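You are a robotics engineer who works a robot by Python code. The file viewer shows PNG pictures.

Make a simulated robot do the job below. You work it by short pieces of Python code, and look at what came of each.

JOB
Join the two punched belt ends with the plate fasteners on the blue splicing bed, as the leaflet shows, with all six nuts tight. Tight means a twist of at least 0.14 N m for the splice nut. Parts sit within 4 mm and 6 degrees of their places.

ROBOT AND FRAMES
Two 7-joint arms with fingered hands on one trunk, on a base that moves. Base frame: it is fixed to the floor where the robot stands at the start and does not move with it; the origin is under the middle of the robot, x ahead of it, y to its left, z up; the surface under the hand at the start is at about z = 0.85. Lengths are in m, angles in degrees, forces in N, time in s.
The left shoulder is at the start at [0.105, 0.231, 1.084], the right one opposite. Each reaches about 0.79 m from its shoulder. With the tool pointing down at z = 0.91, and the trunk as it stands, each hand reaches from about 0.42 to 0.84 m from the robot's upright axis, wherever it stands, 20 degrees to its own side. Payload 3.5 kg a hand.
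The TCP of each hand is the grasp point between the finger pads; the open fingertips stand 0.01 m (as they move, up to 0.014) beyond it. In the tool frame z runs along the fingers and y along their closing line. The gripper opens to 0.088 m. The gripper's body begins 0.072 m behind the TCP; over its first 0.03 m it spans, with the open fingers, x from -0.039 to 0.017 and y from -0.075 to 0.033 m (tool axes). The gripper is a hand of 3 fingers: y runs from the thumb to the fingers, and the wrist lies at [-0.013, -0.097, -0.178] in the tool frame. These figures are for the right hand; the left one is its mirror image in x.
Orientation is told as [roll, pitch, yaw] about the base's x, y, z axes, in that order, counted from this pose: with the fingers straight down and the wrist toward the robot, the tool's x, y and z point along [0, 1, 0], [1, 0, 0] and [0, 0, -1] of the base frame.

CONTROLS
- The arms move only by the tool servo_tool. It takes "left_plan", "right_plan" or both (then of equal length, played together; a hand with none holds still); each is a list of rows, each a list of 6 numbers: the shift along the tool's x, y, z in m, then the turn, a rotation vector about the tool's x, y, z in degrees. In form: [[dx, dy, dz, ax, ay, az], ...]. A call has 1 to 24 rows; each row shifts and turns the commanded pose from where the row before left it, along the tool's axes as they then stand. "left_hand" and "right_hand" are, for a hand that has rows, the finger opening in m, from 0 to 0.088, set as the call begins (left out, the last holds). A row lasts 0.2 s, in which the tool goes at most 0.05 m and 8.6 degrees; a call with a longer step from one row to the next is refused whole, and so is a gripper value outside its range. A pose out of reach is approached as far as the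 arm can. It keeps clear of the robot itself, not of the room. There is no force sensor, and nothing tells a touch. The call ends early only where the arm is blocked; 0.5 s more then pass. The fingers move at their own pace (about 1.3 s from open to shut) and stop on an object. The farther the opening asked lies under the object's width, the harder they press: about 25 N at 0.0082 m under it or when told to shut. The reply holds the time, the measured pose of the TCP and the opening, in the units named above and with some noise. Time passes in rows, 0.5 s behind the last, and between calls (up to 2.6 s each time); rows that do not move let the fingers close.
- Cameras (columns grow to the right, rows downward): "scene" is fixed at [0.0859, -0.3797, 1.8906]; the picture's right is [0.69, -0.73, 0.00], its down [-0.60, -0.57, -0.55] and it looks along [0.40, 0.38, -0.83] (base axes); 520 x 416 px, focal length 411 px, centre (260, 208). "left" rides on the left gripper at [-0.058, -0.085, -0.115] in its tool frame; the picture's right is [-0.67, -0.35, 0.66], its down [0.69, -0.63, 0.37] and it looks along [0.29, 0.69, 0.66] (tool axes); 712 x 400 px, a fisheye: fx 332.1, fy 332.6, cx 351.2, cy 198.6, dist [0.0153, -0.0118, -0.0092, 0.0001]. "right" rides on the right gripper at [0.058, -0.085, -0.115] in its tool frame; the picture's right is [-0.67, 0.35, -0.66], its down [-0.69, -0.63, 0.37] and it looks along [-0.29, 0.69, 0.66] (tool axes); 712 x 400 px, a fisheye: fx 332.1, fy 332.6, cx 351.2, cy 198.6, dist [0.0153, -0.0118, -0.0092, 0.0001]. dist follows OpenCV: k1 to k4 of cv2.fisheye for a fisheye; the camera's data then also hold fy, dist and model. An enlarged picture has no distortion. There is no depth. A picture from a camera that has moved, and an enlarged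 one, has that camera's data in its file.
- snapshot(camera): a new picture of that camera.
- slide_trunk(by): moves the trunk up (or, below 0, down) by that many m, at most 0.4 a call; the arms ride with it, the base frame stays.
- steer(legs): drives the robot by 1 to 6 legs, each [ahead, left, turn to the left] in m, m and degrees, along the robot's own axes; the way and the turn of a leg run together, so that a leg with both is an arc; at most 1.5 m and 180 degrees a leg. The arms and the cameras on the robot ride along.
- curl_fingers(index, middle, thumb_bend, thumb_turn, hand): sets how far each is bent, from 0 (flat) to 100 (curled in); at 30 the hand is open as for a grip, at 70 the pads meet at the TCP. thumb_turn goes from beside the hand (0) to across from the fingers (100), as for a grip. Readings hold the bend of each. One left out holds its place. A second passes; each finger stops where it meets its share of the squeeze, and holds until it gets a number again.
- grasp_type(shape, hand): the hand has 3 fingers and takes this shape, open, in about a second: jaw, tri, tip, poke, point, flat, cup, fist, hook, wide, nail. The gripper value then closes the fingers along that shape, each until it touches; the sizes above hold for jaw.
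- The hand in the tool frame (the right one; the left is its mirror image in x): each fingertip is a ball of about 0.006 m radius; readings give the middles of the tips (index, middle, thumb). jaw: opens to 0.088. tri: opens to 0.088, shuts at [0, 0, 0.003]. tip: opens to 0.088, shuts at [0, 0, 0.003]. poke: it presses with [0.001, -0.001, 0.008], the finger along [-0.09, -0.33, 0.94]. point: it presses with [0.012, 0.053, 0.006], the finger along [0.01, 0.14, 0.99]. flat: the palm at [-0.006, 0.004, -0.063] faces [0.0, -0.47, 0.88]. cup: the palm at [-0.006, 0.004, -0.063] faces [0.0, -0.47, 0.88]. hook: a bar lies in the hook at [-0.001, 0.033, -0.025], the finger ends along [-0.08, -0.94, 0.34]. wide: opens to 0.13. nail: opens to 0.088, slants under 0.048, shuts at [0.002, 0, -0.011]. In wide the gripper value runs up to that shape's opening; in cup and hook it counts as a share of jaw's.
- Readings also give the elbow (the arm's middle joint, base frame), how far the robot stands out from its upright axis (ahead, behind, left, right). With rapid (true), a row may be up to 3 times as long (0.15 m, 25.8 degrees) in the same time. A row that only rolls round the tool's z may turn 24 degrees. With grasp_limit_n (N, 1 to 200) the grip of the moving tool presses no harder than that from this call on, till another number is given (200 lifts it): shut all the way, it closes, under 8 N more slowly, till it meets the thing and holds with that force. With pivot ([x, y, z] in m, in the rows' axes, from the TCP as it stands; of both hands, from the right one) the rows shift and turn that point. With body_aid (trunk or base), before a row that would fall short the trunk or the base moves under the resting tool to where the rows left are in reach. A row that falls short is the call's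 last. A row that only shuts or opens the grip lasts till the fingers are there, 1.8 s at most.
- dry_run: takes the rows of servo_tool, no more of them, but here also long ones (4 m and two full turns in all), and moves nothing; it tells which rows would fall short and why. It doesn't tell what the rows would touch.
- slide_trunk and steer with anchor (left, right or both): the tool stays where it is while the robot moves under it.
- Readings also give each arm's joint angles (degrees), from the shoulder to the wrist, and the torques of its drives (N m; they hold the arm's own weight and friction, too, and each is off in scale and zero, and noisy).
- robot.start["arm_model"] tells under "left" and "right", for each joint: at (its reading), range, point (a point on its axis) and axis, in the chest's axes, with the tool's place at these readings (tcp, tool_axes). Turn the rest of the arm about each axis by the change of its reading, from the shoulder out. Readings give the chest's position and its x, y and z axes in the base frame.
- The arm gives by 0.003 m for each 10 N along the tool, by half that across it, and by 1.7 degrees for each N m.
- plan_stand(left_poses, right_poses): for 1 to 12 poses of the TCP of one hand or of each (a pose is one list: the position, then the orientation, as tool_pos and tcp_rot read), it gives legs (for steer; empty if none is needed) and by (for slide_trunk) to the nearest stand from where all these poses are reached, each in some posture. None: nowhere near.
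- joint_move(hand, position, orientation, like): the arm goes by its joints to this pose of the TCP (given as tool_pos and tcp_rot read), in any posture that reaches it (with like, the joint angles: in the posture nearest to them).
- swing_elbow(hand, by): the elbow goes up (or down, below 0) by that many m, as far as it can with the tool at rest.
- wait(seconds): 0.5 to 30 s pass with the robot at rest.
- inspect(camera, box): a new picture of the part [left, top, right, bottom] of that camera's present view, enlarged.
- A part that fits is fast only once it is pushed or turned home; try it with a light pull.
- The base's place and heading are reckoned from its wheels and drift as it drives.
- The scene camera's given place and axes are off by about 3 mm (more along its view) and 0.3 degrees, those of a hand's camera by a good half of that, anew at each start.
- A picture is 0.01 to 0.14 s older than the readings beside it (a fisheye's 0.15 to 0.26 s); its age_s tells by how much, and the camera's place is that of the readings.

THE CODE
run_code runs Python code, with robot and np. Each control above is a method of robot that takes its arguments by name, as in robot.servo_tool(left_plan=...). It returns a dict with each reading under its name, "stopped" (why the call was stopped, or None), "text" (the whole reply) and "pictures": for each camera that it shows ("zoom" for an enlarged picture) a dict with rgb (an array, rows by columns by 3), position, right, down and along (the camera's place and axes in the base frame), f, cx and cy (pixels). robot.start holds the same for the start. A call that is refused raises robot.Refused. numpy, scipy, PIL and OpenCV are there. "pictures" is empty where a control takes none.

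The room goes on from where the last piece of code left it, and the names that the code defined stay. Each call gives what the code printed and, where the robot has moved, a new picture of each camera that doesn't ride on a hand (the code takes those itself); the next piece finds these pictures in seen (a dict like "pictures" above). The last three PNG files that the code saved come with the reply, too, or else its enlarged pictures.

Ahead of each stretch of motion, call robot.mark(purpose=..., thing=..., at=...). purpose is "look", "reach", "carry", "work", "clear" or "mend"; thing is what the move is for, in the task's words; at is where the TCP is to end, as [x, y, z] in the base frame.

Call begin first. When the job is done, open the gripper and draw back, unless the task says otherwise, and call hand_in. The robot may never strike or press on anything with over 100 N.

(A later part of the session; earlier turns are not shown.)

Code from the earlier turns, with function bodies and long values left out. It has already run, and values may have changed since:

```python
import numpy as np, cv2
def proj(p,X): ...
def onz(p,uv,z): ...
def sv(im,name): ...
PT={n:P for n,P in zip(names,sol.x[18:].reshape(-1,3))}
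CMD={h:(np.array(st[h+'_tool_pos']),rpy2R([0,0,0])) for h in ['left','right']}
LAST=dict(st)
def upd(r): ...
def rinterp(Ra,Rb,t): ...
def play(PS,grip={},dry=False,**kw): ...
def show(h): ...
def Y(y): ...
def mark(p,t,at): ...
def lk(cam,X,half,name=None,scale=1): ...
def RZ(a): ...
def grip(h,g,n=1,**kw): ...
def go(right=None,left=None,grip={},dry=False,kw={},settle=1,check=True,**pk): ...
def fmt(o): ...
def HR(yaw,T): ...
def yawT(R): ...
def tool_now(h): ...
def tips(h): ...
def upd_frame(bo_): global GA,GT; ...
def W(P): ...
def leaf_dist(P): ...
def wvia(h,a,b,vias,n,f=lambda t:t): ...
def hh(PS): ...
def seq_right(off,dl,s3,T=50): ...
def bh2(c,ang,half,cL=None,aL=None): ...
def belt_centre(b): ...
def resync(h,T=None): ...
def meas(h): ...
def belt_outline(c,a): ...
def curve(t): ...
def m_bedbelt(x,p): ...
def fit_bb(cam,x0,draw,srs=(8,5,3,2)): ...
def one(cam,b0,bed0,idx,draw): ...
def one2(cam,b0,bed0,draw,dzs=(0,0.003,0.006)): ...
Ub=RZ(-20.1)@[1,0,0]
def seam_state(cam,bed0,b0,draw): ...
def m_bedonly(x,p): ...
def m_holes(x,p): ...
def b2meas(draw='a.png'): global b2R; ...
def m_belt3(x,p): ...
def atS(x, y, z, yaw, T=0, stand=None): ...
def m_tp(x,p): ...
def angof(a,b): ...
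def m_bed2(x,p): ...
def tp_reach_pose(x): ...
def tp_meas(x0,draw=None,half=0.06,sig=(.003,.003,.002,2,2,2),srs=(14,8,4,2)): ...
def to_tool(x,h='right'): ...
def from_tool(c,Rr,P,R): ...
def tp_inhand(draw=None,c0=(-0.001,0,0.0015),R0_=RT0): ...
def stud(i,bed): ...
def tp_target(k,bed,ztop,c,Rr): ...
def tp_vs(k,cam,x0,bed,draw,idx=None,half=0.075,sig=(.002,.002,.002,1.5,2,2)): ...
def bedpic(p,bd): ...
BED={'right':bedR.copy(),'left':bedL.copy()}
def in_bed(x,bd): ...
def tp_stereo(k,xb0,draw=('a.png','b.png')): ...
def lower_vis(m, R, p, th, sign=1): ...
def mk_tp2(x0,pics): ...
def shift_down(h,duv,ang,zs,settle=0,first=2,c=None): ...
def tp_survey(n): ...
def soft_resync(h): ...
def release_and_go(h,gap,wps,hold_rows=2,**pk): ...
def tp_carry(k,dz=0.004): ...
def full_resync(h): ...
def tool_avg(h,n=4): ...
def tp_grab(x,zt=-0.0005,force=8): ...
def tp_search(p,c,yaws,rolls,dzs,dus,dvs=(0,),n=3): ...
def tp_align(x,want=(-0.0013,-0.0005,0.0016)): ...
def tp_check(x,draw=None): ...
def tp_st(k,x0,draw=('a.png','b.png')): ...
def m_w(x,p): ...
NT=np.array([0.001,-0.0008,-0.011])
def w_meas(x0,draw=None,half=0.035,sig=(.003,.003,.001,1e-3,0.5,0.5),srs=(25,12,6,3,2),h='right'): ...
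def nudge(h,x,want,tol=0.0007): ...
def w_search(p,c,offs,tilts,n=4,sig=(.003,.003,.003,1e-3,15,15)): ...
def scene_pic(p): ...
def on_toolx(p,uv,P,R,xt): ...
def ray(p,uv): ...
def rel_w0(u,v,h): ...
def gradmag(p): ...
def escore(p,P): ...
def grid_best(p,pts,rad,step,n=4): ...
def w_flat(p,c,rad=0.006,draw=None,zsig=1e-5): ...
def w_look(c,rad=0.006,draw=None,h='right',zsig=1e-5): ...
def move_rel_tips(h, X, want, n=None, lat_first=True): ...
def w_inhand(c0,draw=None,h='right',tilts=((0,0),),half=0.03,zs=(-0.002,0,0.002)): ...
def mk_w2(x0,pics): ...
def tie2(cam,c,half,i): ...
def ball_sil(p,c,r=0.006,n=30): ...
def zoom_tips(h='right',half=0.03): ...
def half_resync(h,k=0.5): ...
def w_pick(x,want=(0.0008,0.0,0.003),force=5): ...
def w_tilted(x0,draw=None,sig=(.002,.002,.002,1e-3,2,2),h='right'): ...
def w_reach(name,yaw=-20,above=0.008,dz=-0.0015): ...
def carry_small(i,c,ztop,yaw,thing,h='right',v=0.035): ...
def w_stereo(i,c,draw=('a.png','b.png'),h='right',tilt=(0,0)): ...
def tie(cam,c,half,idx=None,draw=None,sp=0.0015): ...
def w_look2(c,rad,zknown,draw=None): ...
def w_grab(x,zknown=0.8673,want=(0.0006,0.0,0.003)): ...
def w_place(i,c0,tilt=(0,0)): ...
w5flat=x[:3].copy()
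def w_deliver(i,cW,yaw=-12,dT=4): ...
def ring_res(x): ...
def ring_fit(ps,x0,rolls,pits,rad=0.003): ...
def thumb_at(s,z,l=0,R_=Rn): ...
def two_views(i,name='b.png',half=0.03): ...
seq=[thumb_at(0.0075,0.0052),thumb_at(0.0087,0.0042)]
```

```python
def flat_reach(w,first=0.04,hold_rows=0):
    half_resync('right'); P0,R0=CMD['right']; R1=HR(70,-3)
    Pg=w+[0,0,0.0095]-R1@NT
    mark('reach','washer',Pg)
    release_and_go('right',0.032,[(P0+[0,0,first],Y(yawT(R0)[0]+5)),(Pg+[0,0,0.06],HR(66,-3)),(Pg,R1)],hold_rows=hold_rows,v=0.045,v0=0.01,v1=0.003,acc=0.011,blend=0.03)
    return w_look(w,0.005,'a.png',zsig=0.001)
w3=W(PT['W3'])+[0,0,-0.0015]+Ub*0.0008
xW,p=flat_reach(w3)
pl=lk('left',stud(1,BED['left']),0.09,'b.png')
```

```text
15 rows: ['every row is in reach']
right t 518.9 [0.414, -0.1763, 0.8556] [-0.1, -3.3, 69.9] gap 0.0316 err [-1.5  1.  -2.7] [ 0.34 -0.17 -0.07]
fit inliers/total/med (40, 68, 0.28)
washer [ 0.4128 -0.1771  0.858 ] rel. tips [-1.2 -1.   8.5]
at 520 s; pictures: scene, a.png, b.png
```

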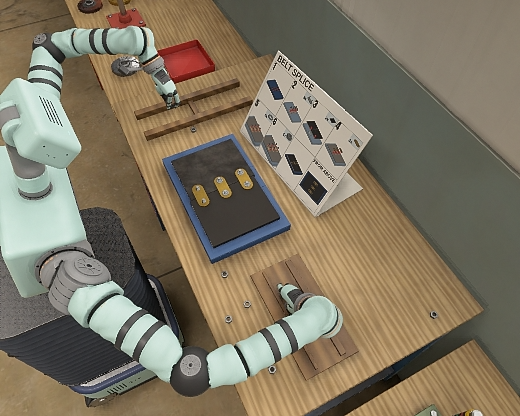

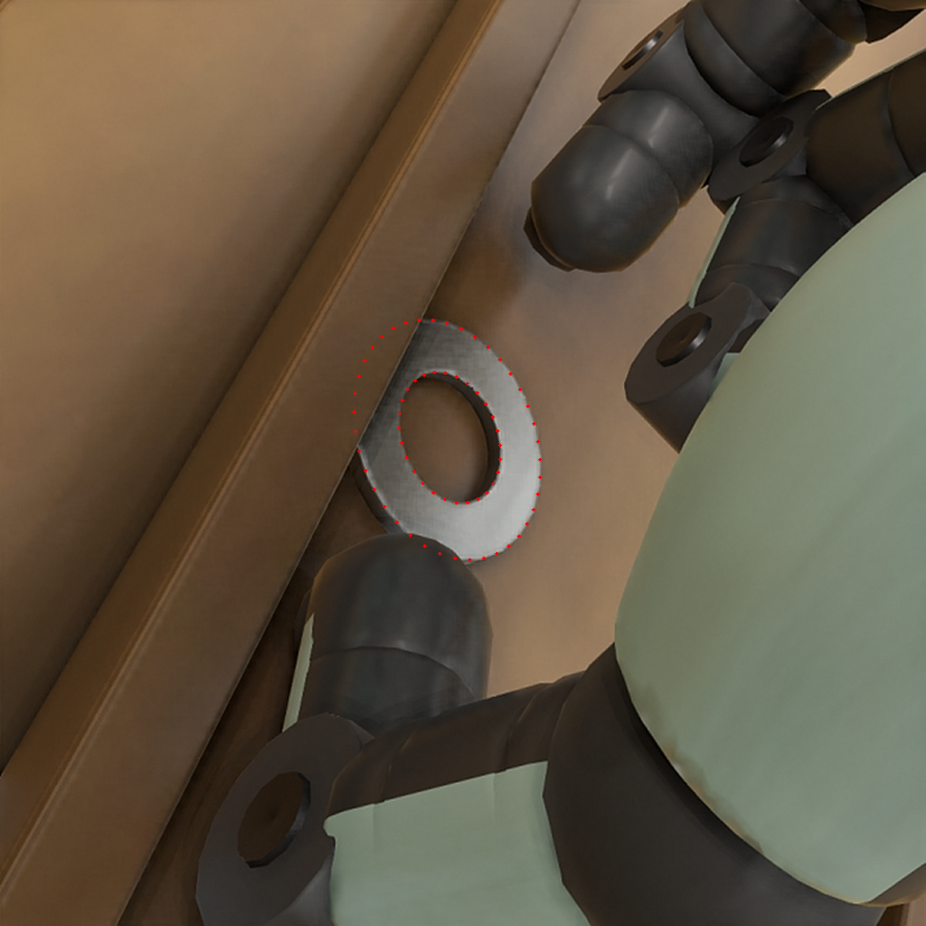

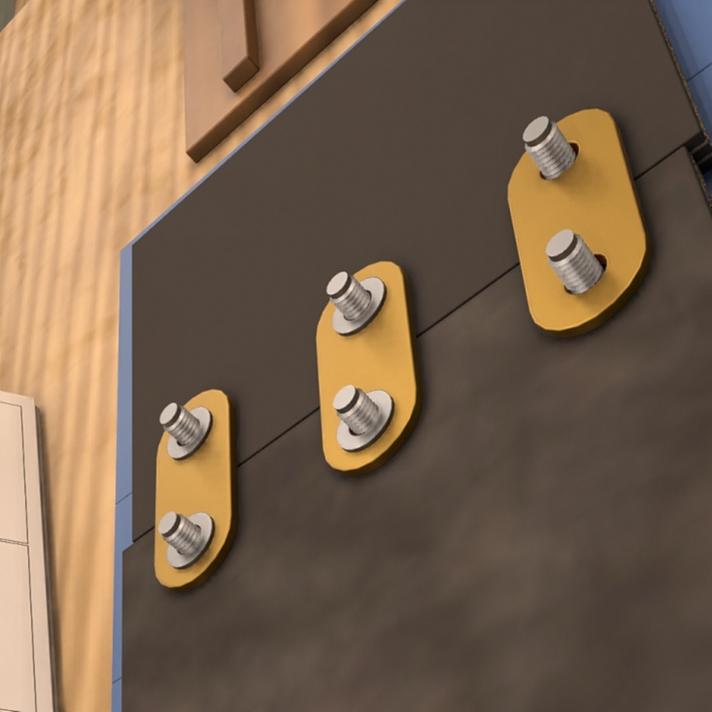

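```python
for uv in [(0,885),(300,355),(495,10),(125,920),(420,322),(578,0)]:
    X=onz(p,np.array(uv)/1.3,xW[2]+0.006); print(uv,(RZ(20)@(X-xW[:3])*1000).round(1))
for uv in [(0,765),(250,335),(455,5)]:
    X=onz(p,np.array(uv)/1.3,xW[2]-0.0017); print('foot',uv,(RZ(20)@(X-xW[:3])*1000).round(1))
```

```text
(0, 885) [-17.5 -51.    6. ]
(300, 355) [-17.3  -9.1   6. ]
(495, 10) [-17.3  34.8   6. ]
(125, 920) [ -9.5 -48.4   6. ]
(420, 322) [-9.9  1.3  6. ]
(578, 0) [-10.3  45.    6. ]
foot (0, 765) [-18.3 -42.3  -1.7]
foot (250, 335) [-18.7  -4.8  -1.7]
foot (455, 5) [-18.   40.5  -1.7]
at 520 s; pictures: none, as the robot has not moved
```

```python
def hop_to_rail(x,du):
    mark('reach','washer',x[:3])
    move_rel_tips('right',x,(0.0,-0.0012,0.0028),n=2)
    P0,R0=CMD['right']
    grip('right',0.0,n=2,grasp_limit_n=4)
    s=np.sign(du)
    mark('carry','washer',P0+Ub*du+[0,0,0.01])
    play({'right':[(P0+Ub*a+[0,0,z],R0) for a,z in ((-s*0.0005,0.006),(-s*0.0007,0.0115),(du*0.15,0.013),(du*0.7,0.013),(du,0.012),(du,0.0103))]}); show('right')
    Z=[zoom_tips()]
    grip('right',0.032,n=1)
    Z.append(zoom_tips()); sv(np.hstack([z[0]['rgb'][100:612,100:612] for z in Z]),'c.png')
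hop_to_rail(xW,-0.0137)
```

```text
right t 522.6 [0.4157, -0.1752, 0.8535] [-0.2, -2.9, 69.9] gap 0.0132 err [-1.9  0.4  2.2] [ 0.11 -0.15 -0.17]
[73.0, 95.0, 50.0, 100.0] [[0.0015, 0.011, -0.0096], [-0.0065, -0.0023, -0.0418], [0.0015, -0.0167, -0.0104]]
right t 524.3 [0.4027, -0.1735, 0.8611] [-0.1, -3.1, 69.9] gap 0.0086 err [-1.2  0.1 -0.2] [ 0.18 -0.21 -0.14]
right t 525.5 [0.4032, -0.1705, 0.8628] [-0.1, -3.0, 69.9] gap 0.0355 err [-1.3  1.   0.7] [ 0.01 -0.08 -0.06]
[64.0, 93.0, 40.0, 100.0] [[0.0002, 0.0227, -0.0102], [-0.0078, -0.0027, -0.039], [0.0007, -0.0236, -0.0123]]
at 526 s; pictures: scene, c.png
```

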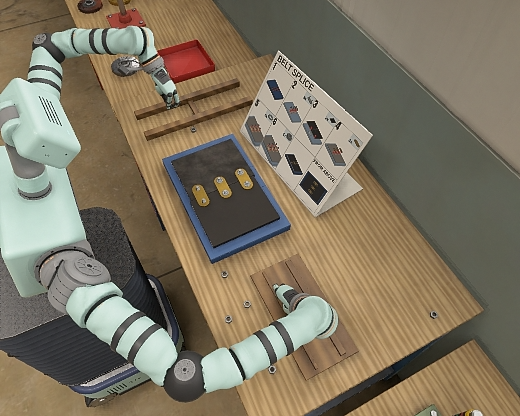

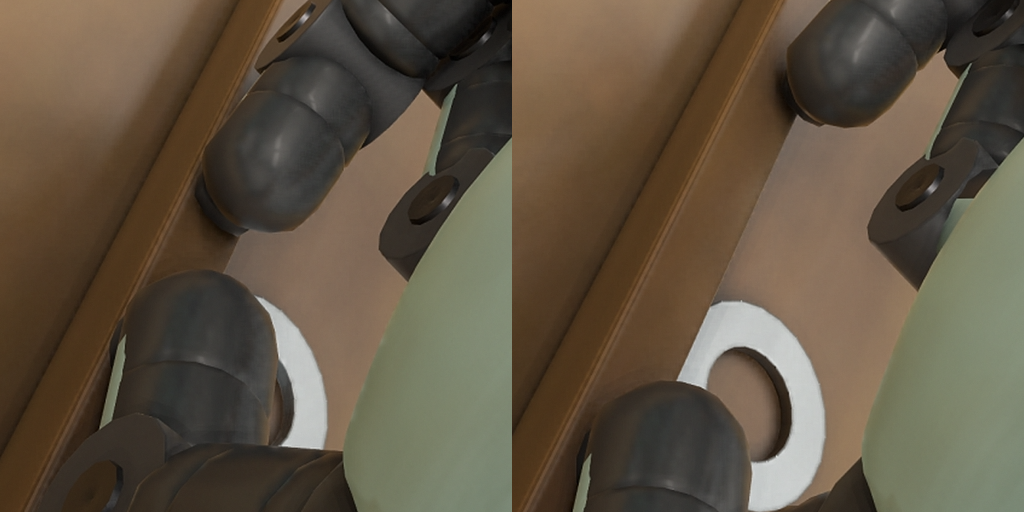

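```python
xW,p=w_look(xW[:3],0.005,'a.png',zsig=0.001)
P,R=tool_now('right'); P0,R0=CMD['right']; R1=Y(70); off=P0-P
Pg=xW[:3]+[0,0,0.0085]-R1@NT+off
mark('mend','washer',Pg)
play({'right':[(P0+[0,0,0.003]+(Pg-P0)*[0.1,0.1,0],rinterp(R0,R1,0.3)),(np.r_[(0.25*P0+0.75*Pg)[:2],P0[2]+0.003],rinterp(R0,R1,0.8)),(np.r_[Pg[:2],P0[2]],R1),(Pg,R1)]}); show('right')
xW,p=w_look(xW[:3],0.003,'b.png',zsig=0.001); print(LAST['right_fingertips'])
```

```text
fit inliers/total/med (32, 68, 0.2)
washer [ 0.4123 -0.1805  0.8592] rel. tips [-14.1  -2.4  15. ]
right t 530.0 [0.415, -0.1774, 0.8547] [0.0, -0.2, 70.0] gap 0.032 err [-1.3  0.6 -0.7] [0.49 0.14 0.  ]
fit inliers/total/med (48, 68, 0.21)
washer [ 0.4135 -0.1794  0.8578] rel. tips [-0.7 -1.   9. ]
[[0.0007, 0.0223, -0.0107], [-0.0078, -0.0027, -0.039], [0.001, -0.0235, -0.0113]]
at 531 s; pictures: scene, a.png, b.png
```

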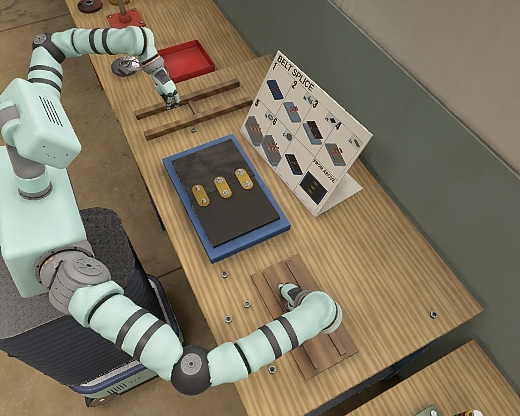

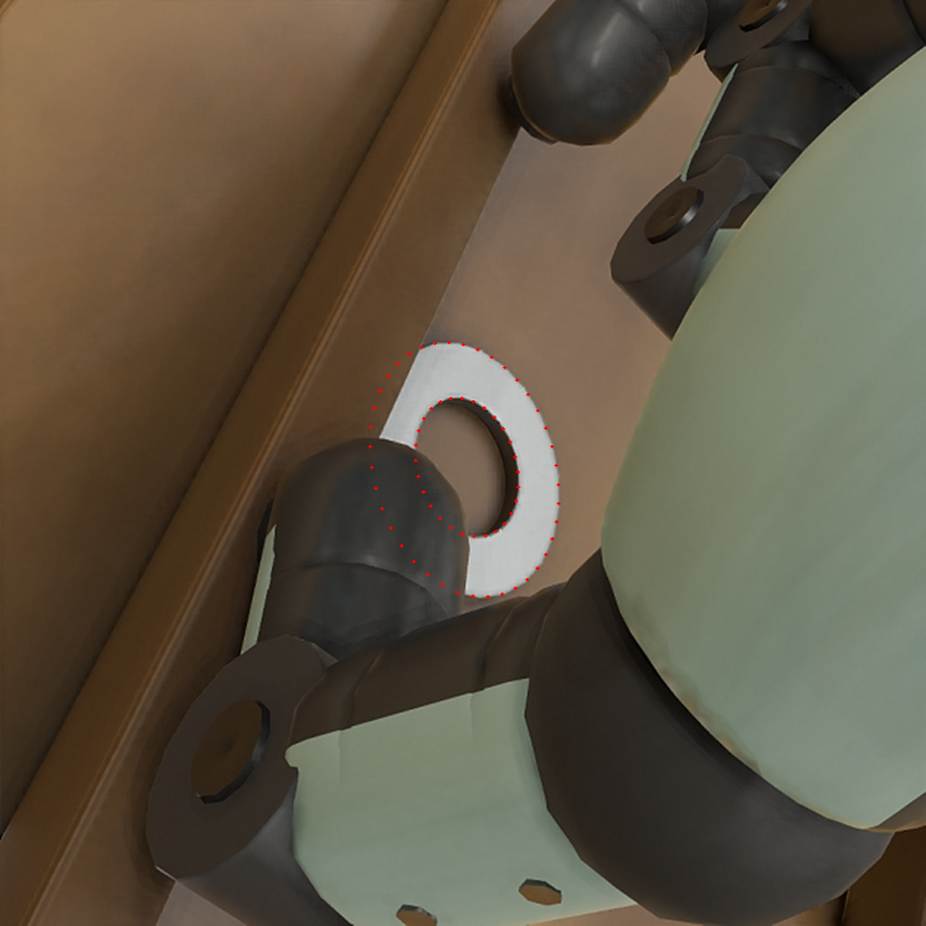

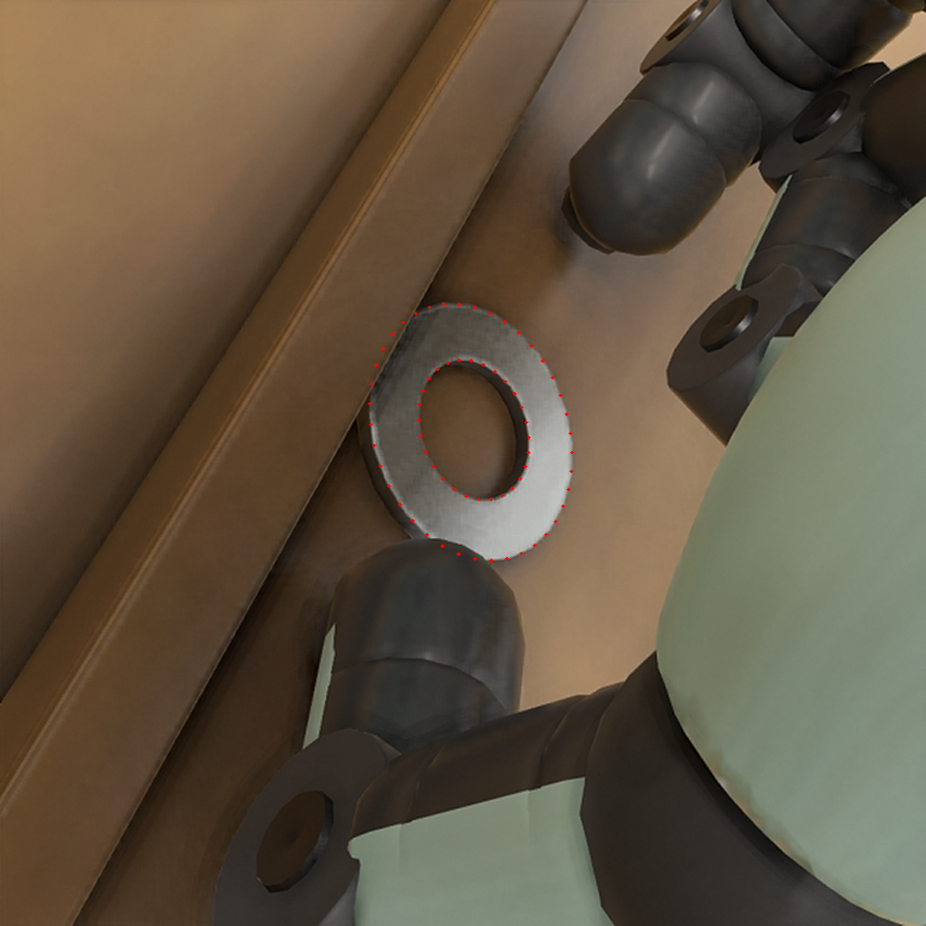

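```python
us=[(RZ(20)@(onz(p,np.array(uv)/1.3,xW[2]+0.006)-xW[:3]))[0] for uv in [(0,820),(497,0),(75,925),(588,0)]]; print(np.round(us,4)); du=np.mean(us)
def hop_to_rail(x,du,pre=0.0036):
    mark('reach','washer',x[:3])
    move_rel_tips('right',x,(0.0002,-0.001,0.0052-pre),n=2)
    P0,R0=CMD['right']
    grip('right',0.0,n=2,grasp_limit_n=5)
    Z=[zoom_tips()]
    if LAST['right_finger_gap']>0.0143:
        s=np.sign(du); mark('carry','washer',P0+Ub*du+[0,0,0.01])
        play({'right':[(P0+Ub*a+[0,0,pre+z],R0) for a,z in ((-s*0.0005,0.003),(-s*0.0005,0.009),(du*0.2,0.0105),(du*0.75,0.0105),(du,0.0085))]}); show('right')
        Z.append(zoom_tips())
        if LAST['right_finger_gap']>0.011:
            grip('right',0.032,n=1); Z.append(zoom_tips())
    sv(np.hstack([z[0]['rgb'][100:612,100:612] for z in Z]),'c.png')
hop_to_rail(xW,du)
```

```text
[-0.0185 -0.0188 -0.0115 -0.0117]
right t 533.0 [0.4167, -0.1767, 0.8517] [-0.1, -0.4, 69.9] gap 0.023 err [0.4 2.7 3.9] [ 0.38 -0.2  -0.01]
[72.0, 93.0, 50.0, 100.0] [[0.0024, 0.0155, -0.0112], [-0.0078, -0.0027, -0.039], [0.0006, -0.0171, -0.0128]]
right t 534.6 [0.4077, -0.1755, 0.8614] [0.0, -0.3, 69.6] gap 0.013 err [ 4.7 -0.8  1.8] [ 0.45 -0.03 -0.3 ]
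right t 536.2 [0.4062, -0.1751, 0.861] [0.0, -0.3, 69.1] gap 0.0388 err [ 3.8 -1.8 -0.3] [ 0.34  0.02 -0.88]
[63.0, 93.0, 40.0, 100.0] [[0.0005, 0.0233, -0.011], [-0.007, -0.0034, -0.0394], [-0.0001, -0.0263, -0.0117]]
at 536 s; pictures: scene, c.png
```

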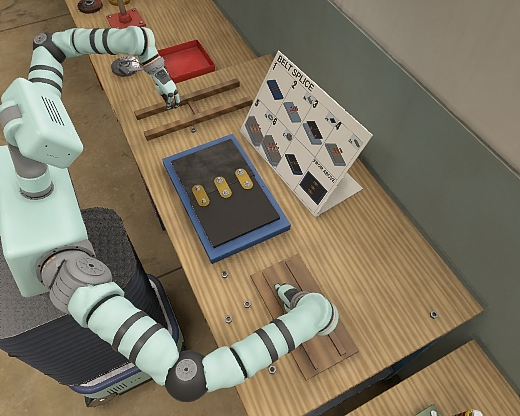

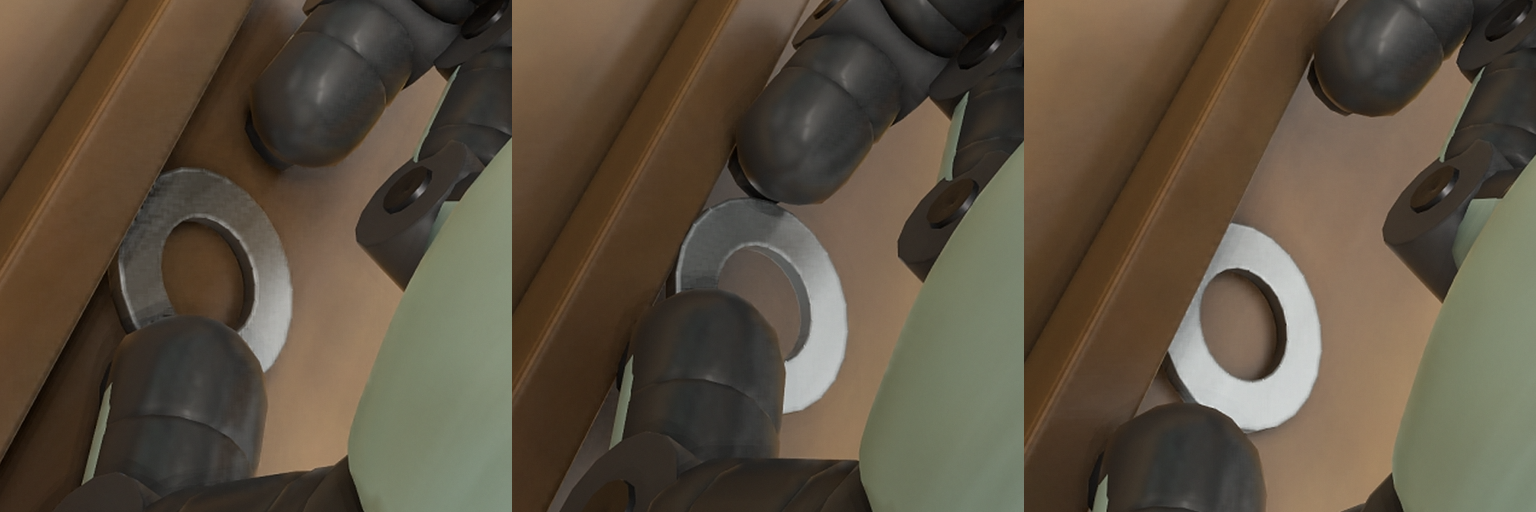

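```python
P0,R0=CMD['right']
mark('mend','washer',P0+Ub*0.014)
play({'right':[(P0+Ub*0.005+[0,0,0.001],R0),(P0+Ub*0.011+[0,0,-0.001],R0),(P0+Ub*0.0148+[0,0,-0.0045],R0)]},{'right':0.032}); show('right')
xW,p=w_look(xW[:3],0.005,'b.png',zsig=0.001); print(LAST['right_fingertips'])
ps_=lk('scene',PT['W3'],0.2,'c.png')
for k in ('Brd_nl','Brd_nr'): print(k,proj(ps_,PT[k]))
```

```text
right t 537.4 [0.4163, -0.178, 0.8535] [-0.2, -0.1, 69.9] gap 0.0325 err [ 0.3 -1.2 -2.4] [ 0.1  -0.08 -0.1 ]
fit inliers/total/med (51, 68, 0.36)
washer [ 0.4115 -0.1791  0.8596] rel. tips [ 3.7 -0.4  5.5]
[[0.0014, 0.0218, -0.0119], [-0.007, -0.0034, -0.0394], [0.0021, -0.0229, -0.0114]]
Brd_nl [155.786  125.4238]
Brd_nr [310.3015 416.0476]
at 539 s; pictures: scene, b.png, c.png
```

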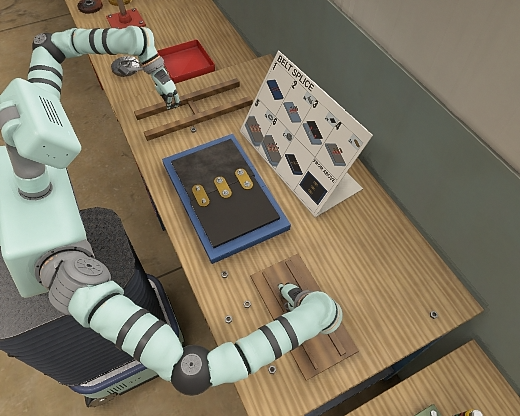

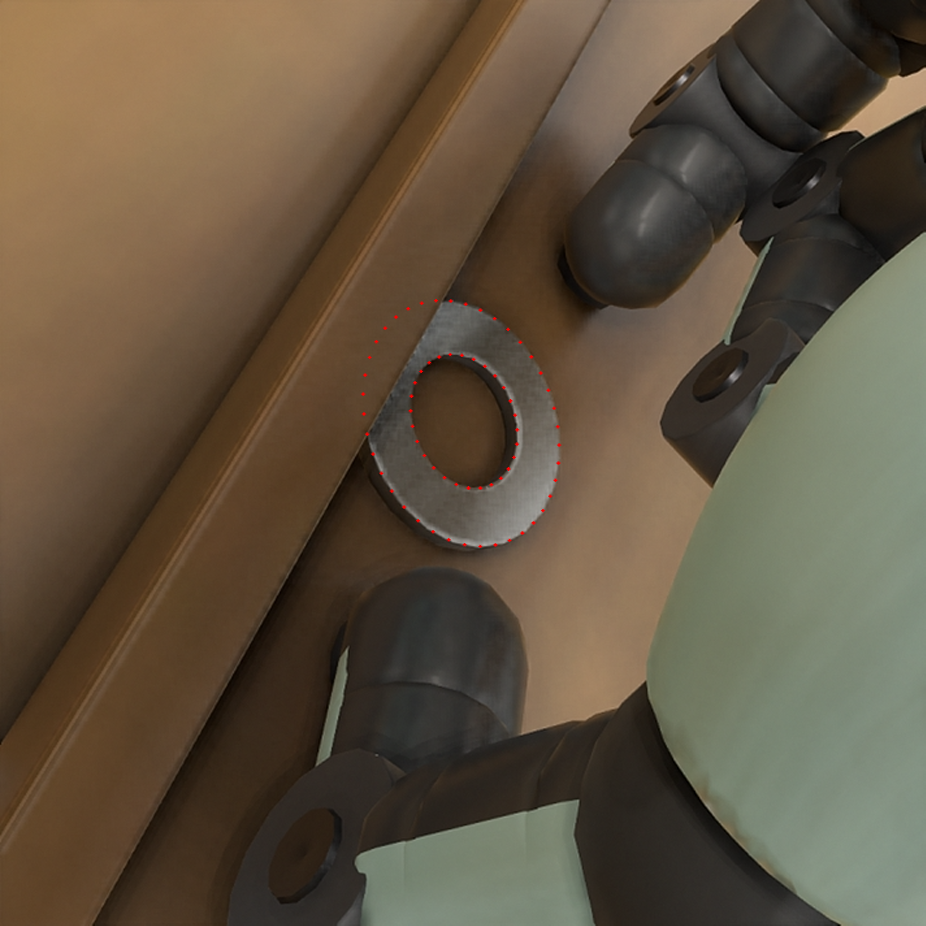

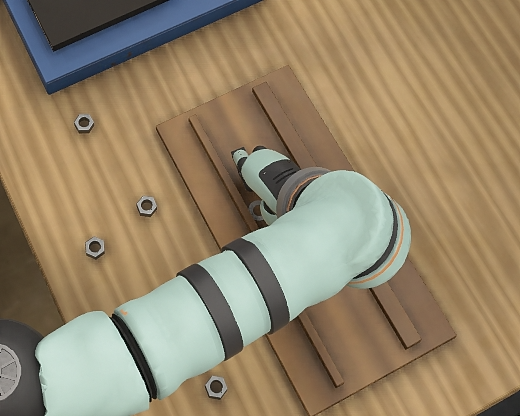

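```python
def hop_to_rail(x,du,pre=0.003):
    P,R=tool_now('right'); d=np.array(x[:3])-(P+R@(NT+np.array((0.0002,-0.001,0.0052-pre)))); P0,R0=CMD['right']
    play({'right':[(P0+d*[1,1,0],R0),(P0+d*[1,1,0.5],R0),(P0+d,R0)]}); show('right')
    P0,R0=CMD['right']
    grip('right',0.0,n=2,grasp_limit_n=5)
    for k in range(4):
        if LAST['right_finger_gap']<0.0182: break
        r=upd(robot.servo_tool(right_plan=[[0]*6])); show('right')
    Z=[zoom_tips()]
    if 0.0143<LAST['right_finger_gap']<0.0182:
        s=np.sign(du); mark('carry','washer',P0+Ub*du+[0,0,0.012])
        play({'right':[(P0+Ub*a+[0,0,pre+z],R0) for a,z in ((-s*0.0005,0.004),(-s*0.0005,0.012),(du*0.15,0.0145),(du*0.75,0.014),(du,0.0115))]}); show('right')
        Z.append(zoom_tips())
    sv(np.hstack([z[0]['rgb'][100:612,100:612] for z in Z]),'c.png')
    return len(Z)==2 and LAST['right_finger_gap']>0.0115
xW,c=w_look2(xW[:3],0.002,0.8583)
mark('mend','washer',xW[:3])
ok=hop_to_rail(xW,-0.0138)
if ok:
    P0,R0=CMD['right']; play({'right':[(P0-[0,0,0.002],R0)]}); show('right'); Z=[zoom_tips()]
    grip('right',0.032,n=1); Z.append(zoom_tips()); sv(np.hstack([z[0]['rgb'][100:612,100:612] for z in Z]),'b.png')
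```

```text
fit inliers/total/med (45, 68, 0.35)
size z 0.8587 washer [ 0.4121 -0.1788  0.8585] rel. tips [3.2 0.1 6.5]
right t 542.2 [0.4138, -0.1765, 0.8523] [-0.3, -0.1, 69.9] gap 0.0328 err [-1.7 -0.8  0.1] [ 0.11 -0.22 -0.07]
right t 543.1 [0.4132, -0.1746, 0.8523] [-0.3, -0.2, 69.9] gap 0.0206 err [-1.2  0.9  0.6] [ 0.13 -0.18 -0.14]
[72.0, 93.0, 50.0, 100.0] [[0.0018, 0.0149, -0.0105], [-0.007, -0.0034, -0.0394], [0.0009, -0.0163, -0.0116]]
right t 543.9 [0.4142, -0.1768, 0.8516] [-0.3, -0.1, 69.9] gap 0.0163 err [-2.2  0.1  0.6] [ 0.15 -0.26 -0.05]
right t 545.3 [0.3993, -0.1705, 0.8655] [-0.3, -0.1, 69.9] gap 0.0145 err [-1.5  1.4  0.2] [-0.   -0.34 -0.09]
right t 546.3 [0.4004, -0.1726, 0.8633] [-0.2, -0.1, 69.9] gap 0.0145 err [-0.6  0.4 -1.7] [ 0.19 -0.3  -0.07]
right t 547.6 [0.4004, -0.1726, 0.8633] [-0.2, -0.1, 69.9] gap 0.0311 err [-0.6  0.5 -1.7] [ 0.17 -0.3  -0.06]
[65.0, 94.0, 47.0, 100.0] [[0.001, 0.0212, -0.01], [-0.0074, -0.0038, -0.0408], [0.0007, -0.0213, -0.0109]]
at 548 s; pictures: scene, c.png, b.png
```

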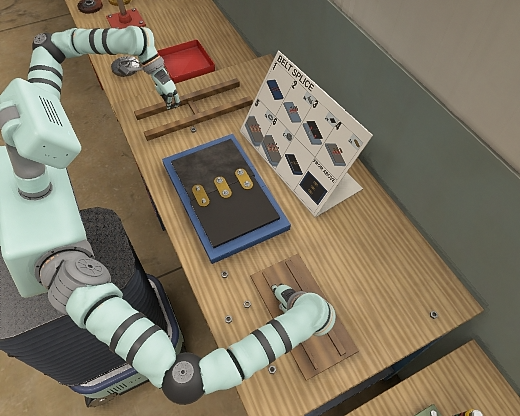

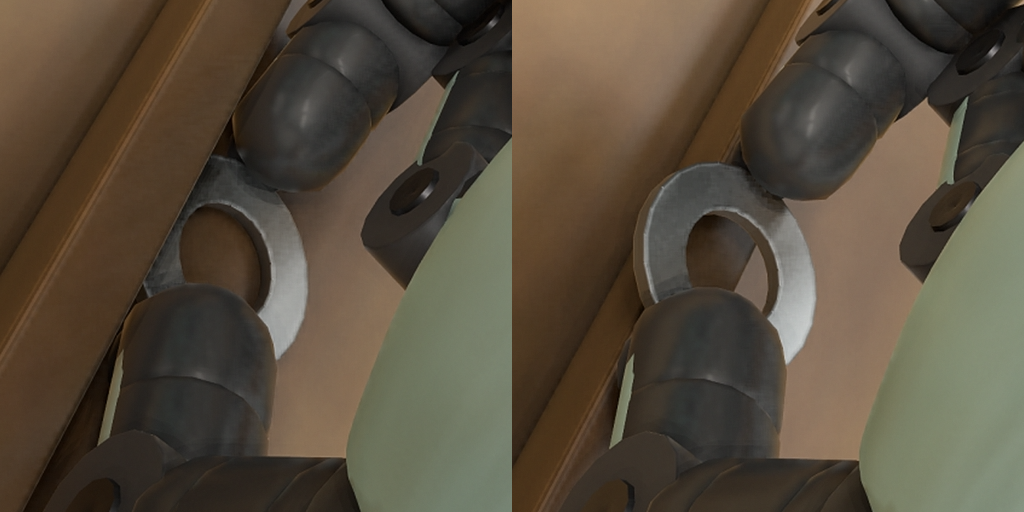

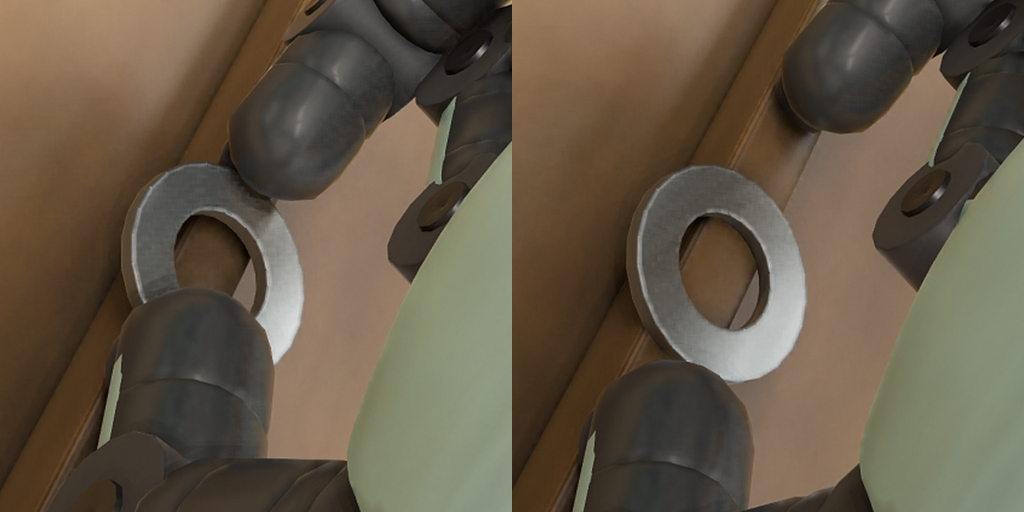

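```python
x3,p=w_look(np.r_[(xW[:3]-Ub*0.0138)[:2],0.8665],0.004,None,zsig=0.001)
half_resync('right'); P0,R0=CMD['right']; R1=Y(70)
w5=w5flat.copy(); w5[2]=0.8585
Pg=w5+[0,0,0.0095]-R1@NT-Ub*0.001
mark('reach','washer',Pg)
go(right=[(P0+[0,0,0.012],R1),(np.r_[Pg[:2],P0[2]+0.012],R1),(Pg,R1)],v=0.025,v0=0.006,v1=0.003,acc=0.008,blend=0.008,settle=0)
xW,p=w_look(w5,0.005,'a.png',zsig=0.001)
```

```text
fit inliers/total/med (51, 68, 0.19)
washer [ 0.3997 -0.1726  0.8673] rel. tips [-1.2 -0.6  6.8]
right t 552.4 [0.357, -0.2528, 0.8572] [0.0, 0.1, 69.9] gap 0.031 err [-0.6 -0.1  0.3] [0.09 0.16 0.02]
fit inliers/total/med (42, 68, 0.21)
washer [ 0.3549 -0.2532  0.8591] rel. tips [-0.6  0.1  9.4]
at 554 s; pictures: scene, a.png
```

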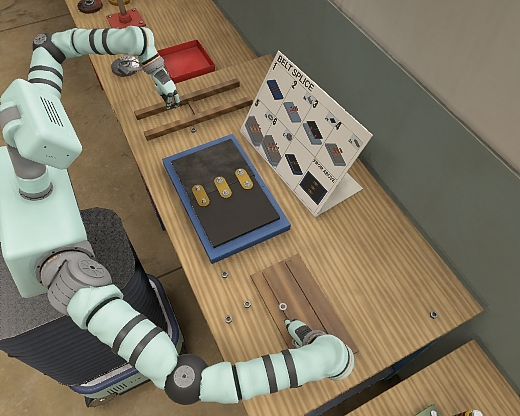

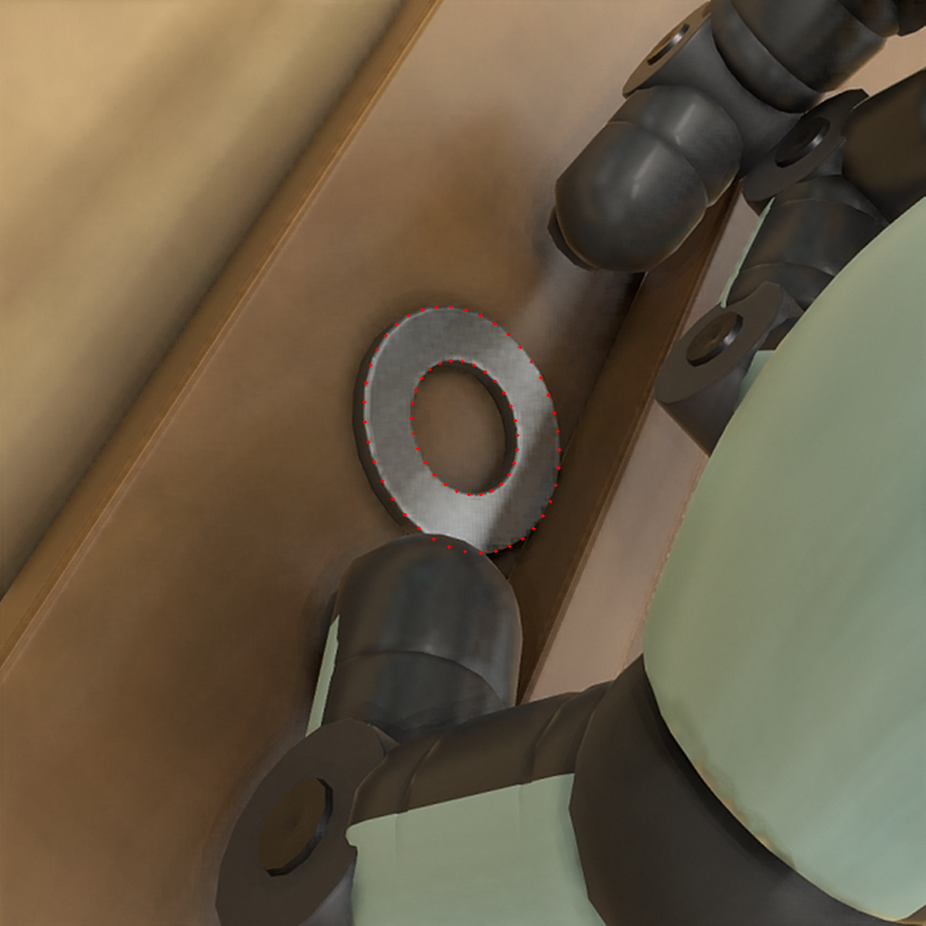

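```python
us=[(RZ(20)@(onz(p,np.array(uv)/1.3,xW[2]+0.0068)-xW[:3]))[0] for uv in [(535,695),(735,185),(635,660),(695,490)]]; print(np.round(us,4))
du=float(np.clip(np.mean(us),0.0135,0.0148))
xW,c=w_look2(xW[:3],0.002,0.8586)
mark('reach','washer',xW[:3])
ok=hop_to_rail(xW,du,pre=0.0025)
if ok:
    P0,R0=CMD['right']; play({'right':[(P0-[0,0,0.002],R0)]}); show('right'); Z=[zoom_tips()]
    grip('right',0.032,n=1); Z.append(zoom_tips()); sv(np.hstack([z[0]['rgb'][100:612,100:612] for z in Z]),'b.png')
```

```text
[0.0115 0.0102 0.0186 0.0181]
fit inliers/total/med (46, 68, 0.17)
size z 0.8588 washer [ 0.355  -0.2535  0.8587] rel. tips [-0.7 -0.1  9.7]
right t 557.8 [0.3581, -0.2515, 0.853] [-0.1, 0.0, 69.9] gap 0.0318 err [-0.1 -0.1  3.4] [-0.03 -0.06 -0.04]
right t 558.7 [0.3589, -0.2528, 0.8515] [-0.1, 0.0, 69.9] gap 0.0204 err [0.3 0.1 2.6] [ 0.18 -0.03 -0.15]
[72.0, 93.0, 50.0, 100.0] [[0.0013, 0.0138, -0.0114], [-0.0067, -0.0039, -0.0394], [0.0014, -0.0172, -0.0121]]
right t 559.4 [0.3586, -0.2533, 0.8514] [-0.1, 0.1, 69.9] gap 0.0158 err [-0.1 -0.3  2.5] [ 0.15 -0.03 -0.13]
right t 561.0 [0.3716, -0.2588, 0.864] [0.0, 0.0, 69.9] gap 0.0144 err [-0.5 -1.4  1.1] [0.19 0.03 0.02]
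right t 562.1 [0.3716, -0.2585, 0.8633] [0.0, 0.1, 69.9] gap 0.0144 err [-0.6 -0.1 -0.1] [ 0.02  0.11 -0.06]
right t 563.7 [0.3717, -0.2585, 0.8633] [0.0, 0.1, 69.9] gap 0.037 err [-0.6 -0.1 -0.1] [ 0.06  0.1  -0.07]
[60.0, 93.0, 44.0, 100.0] [[0.0009, 0.0262, -0.0108], [-0.0083, -0.0031, -0.0402], [0.0013, -0.0236, -0.0105]]
at 564 s; pictures: scene, c.png, b.png
```

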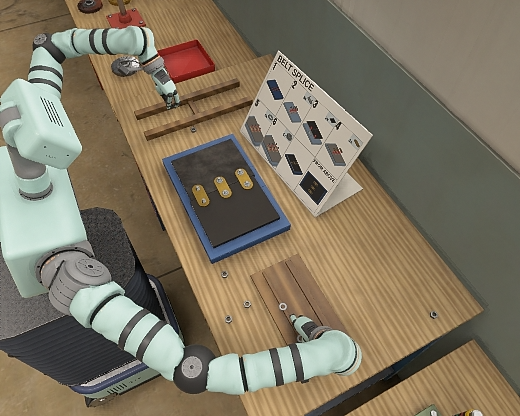

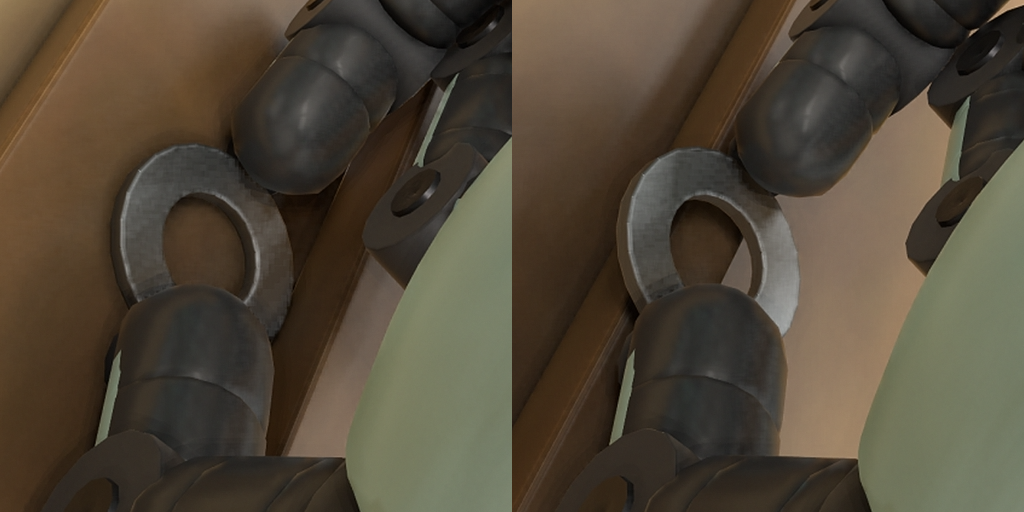

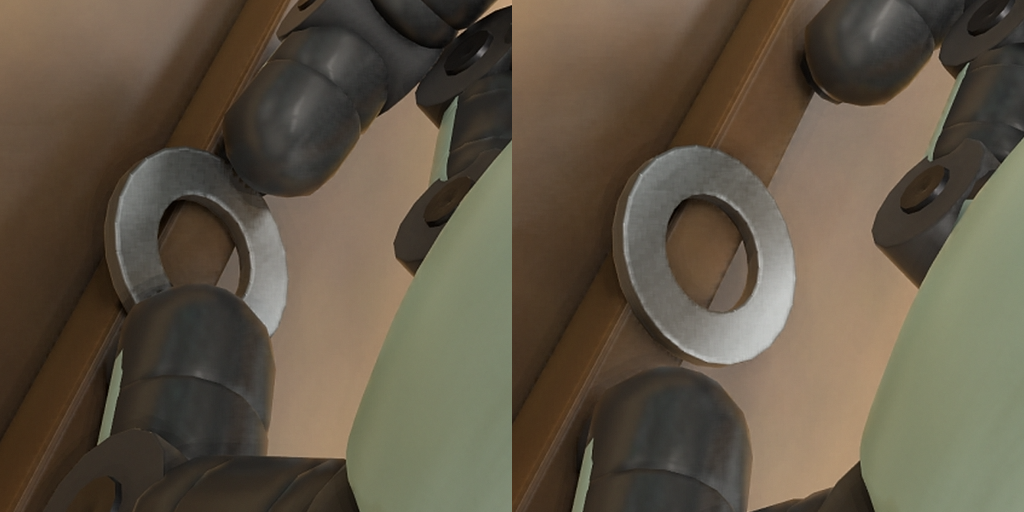

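```python
x5,p=w_look(np.r_[(xW[:3]+Ub*du)[:2],0.8672],0.004,None,zsig=0.001)
half_resync('right'); P0,R0=CMD['right']; R1=HR(-20,-4)
w=x3[:3].copy(); Pg=w+[0,0,0.007]-R1@(NT+[0,-0.002,0])
mark('reach','washer',Pg)
go(right=[(P0+[0,0,0.012],Y(64)),(np.r_[Pg[:2],P0[2]+0.014],HR(-14,-4)),(Pg,R1)],v=0.025,w=8.4,v0=0.008,v1=0.004,acc=0.01,blend=0.008,settle=0)
xW,p=w_look(w,0.005,'a.png',zsig=0.001)
xW,cW=w_grab(xW,want=(0.0,-0.0022,0.003))
```

```text
fit inliers/total/med (41, 68, 0.28)
washer [ 0.3684 -0.2579  0.8667] rel. tips [ 1.  -0.7  6.6]
right t 570.0 [0.4025, -0.1756, 0.8642] [0.0, -3.8, -20.0] gap 0.0319 err [ 0.4 -1.  -0.7] [ 0.1   0.01 -0.07]
fit inliers/total/med (44, 68, 0.18)
washer [ 0.3991 -0.1735  0.8671] rel. tips [-0.4 -3.8  6.7]
fit inliers/total/med (47, 68, 0.15)
size z 0.8672 washer [ 0.3992 -0.1736  0.8672] rel. tips [-0.4 -3.7  6.6]
fit inliers/total/med (54, 68, 0.14)
size z 0.867 washer [ 0.3995 -0.1728  0.8672] rel. tips [ 0.9 -2.2  2.9]
right t 574.9 [0.4031, -0.1761, 0.8604] [0.0, -4.0, -19.9] gap 0.0154 err [ 0.8 -1.  -0.3] [0.05 0.08 0.11]
[73.0, 94.0, 50.0, 100.0] [[0.002, 0.0116, -0.0106], [-0.0064, -0.003, -0.0402], [0.0017, -0.0163, -0.0127]]
right t 575.7 [0.4015, -0.177, 0.8648] [0.0, -4.0, -19.9] gap 0.0148 err [ 0.2 -0.9 -1. ] [0.23 0.09 0.13]
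[[0.002, 0.0116, -0.0106], [-0.0068, -0.0026, -0.0417], [0.0017, -0.0163, -0.0127]]
fit inliers/total/med (37, 68, 0.26)
washer [  0.4003  -0.1737   0.8733 -19.9319  -2.9793  11.2136] rel. tips [ 0.3 -1.2  2.8]
at 576 s; pictures: scene, a.png, c.png
```

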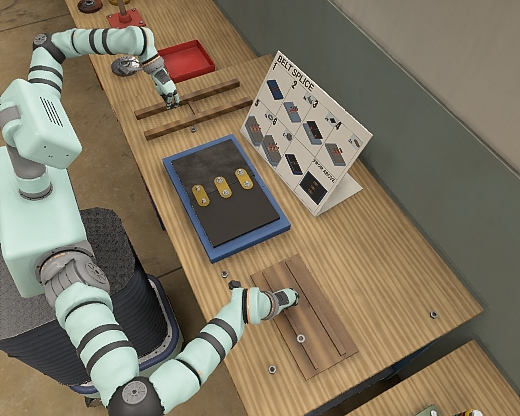

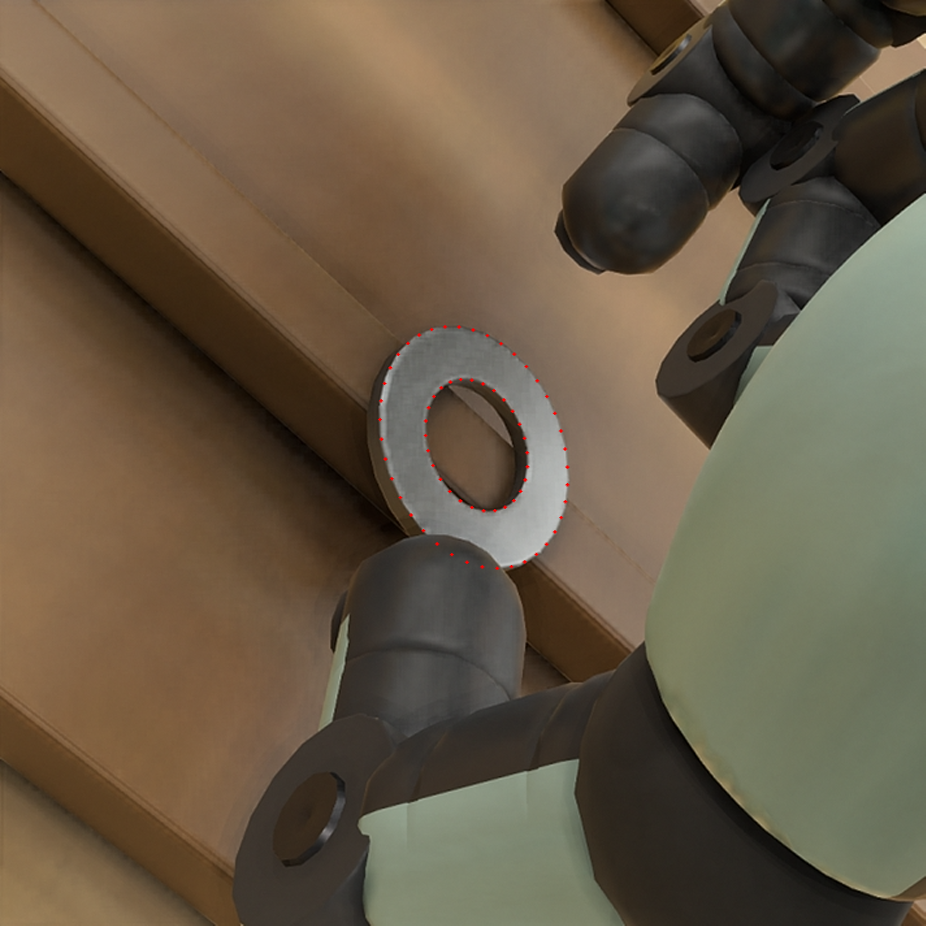

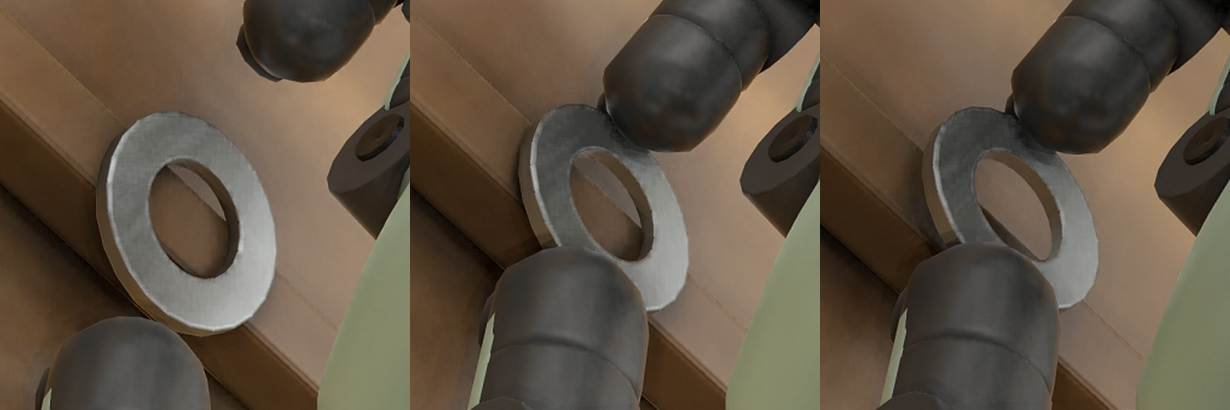

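```python
def carry_small(i,c,ztop,yaw,thing,h='right',v=0.035,T=0):
    half_resync(h); P0,R0=CMD[h]; R1=HR(yaw,T); S=stud(i,BED[h]); S[2]=BED[h][2]+ztop
    Pt=S-R1@(NT+c); mark('carry',thing,Pt)
    zt=Pt[2]+0.02
    go(**{h:[(np.r_[P0[:2],max(zt,P0[2]+0.02)],rinterp(R0,R1,0.1)),(np.r_[Pt[:2],zt],rinterp(R0,R1,0.95)),(Pt,R1)]},v=v,v0=0.008,v1=0.004,acc=0.009,blend=0.03,settle=0)
def tie2(cam,c,half,i): return tie(cam,c,half)
def w_place(i,c0,tilt=(0,0)):
    if LAST['right_finger_gap']<0.009: raise RuntimeError('washer not in the hand')
    xw,e,e0,q=w_stereo(i,c0,tilt=tilt)
    assert np.abs(e[:2]).max()<0.007 and 0.003<e[2]<0.016 and q[0]>60, 'fit doubtful'
    z1=max(0,e[2]-0.0042)
    shift_down('right',-e[:2],0,[z1*0.5,z1])
    P,R=tool_now('right'); c1=c0+R.T@RZ(-20)@(e-e0)
    xw,e,e0,q=w_stereo(i,c1,tilt=xw[4:])
    assert np.abs(e[:2]).max()<0.003 and 0.0005<e[2]<0.008 and q[0]>60, 'fit doubtful'
    dz=e[2]+0.028-0.0215
    shift_down('right',-e[:2],0,[0.0]+list(np.linspace(0,dz,5)[1:]),first=1)
    Z=zoom_tips(); pl=lk('left',stud(i,BED['left']),0.035)
    sv(np.hstack([Z[0]['rgb'][100:612,100:612],pl['rgb'][100:612,100:612]]),'b.png'); return e
def w_deliver(i,cW,yaw=-12):
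    x,c=w_inhand(cW,None,tilts=((xW[4],xW[5]),),zs=(-0.0005,0.0005))
    assert np.abs(c-cW).max()<0.0013 and abs(x[5]-xW[5])<4, 'creeping'
    T=float(np.clip(-4-x[5]*0.6,-11,3))
    carry_small(i,c,0.028+0.009,yaw,'washer',T=T)
    return w_place(i,c,(x[4],x[5]+T+4))
e=w_deliver(0,cW)
```

```text
fit inliers/total/med (41, 68, 0.2)
washer [  0.4002  -0.1737   0.8732 -19.9483  -2.9031  11.2186] rel. tips [ 0.2 -1.2  2.8]
right t 583.5 [0.4936, 0.2441, 0.9062] [-0.2, -10.7, -12.0] gap 0.0001 err [ 1.9 -0.2 -1. ] [-0.04  0.   -0.03]
Traceback (most recent call last):
  File "code193", line 26, in <module>
    e=w_deliver(0,cW)
  File "code193", line 25, in w_deliver
    return w_place(i,c,(x[4],x[5]+T+4))
  File "code193", line 8, in w_place
    if LAST['right_finger_gap']<0.009: raise RuntimeError('washer not in the hand')
                                       ^^^^^^^^^^^^^^^^^^^^^^^^^^^^^^^^^^^^^^^^^^^^
RuntimeError: washer not in the hand
at 584 s; pictures: scene, 1570_zoom.png
```

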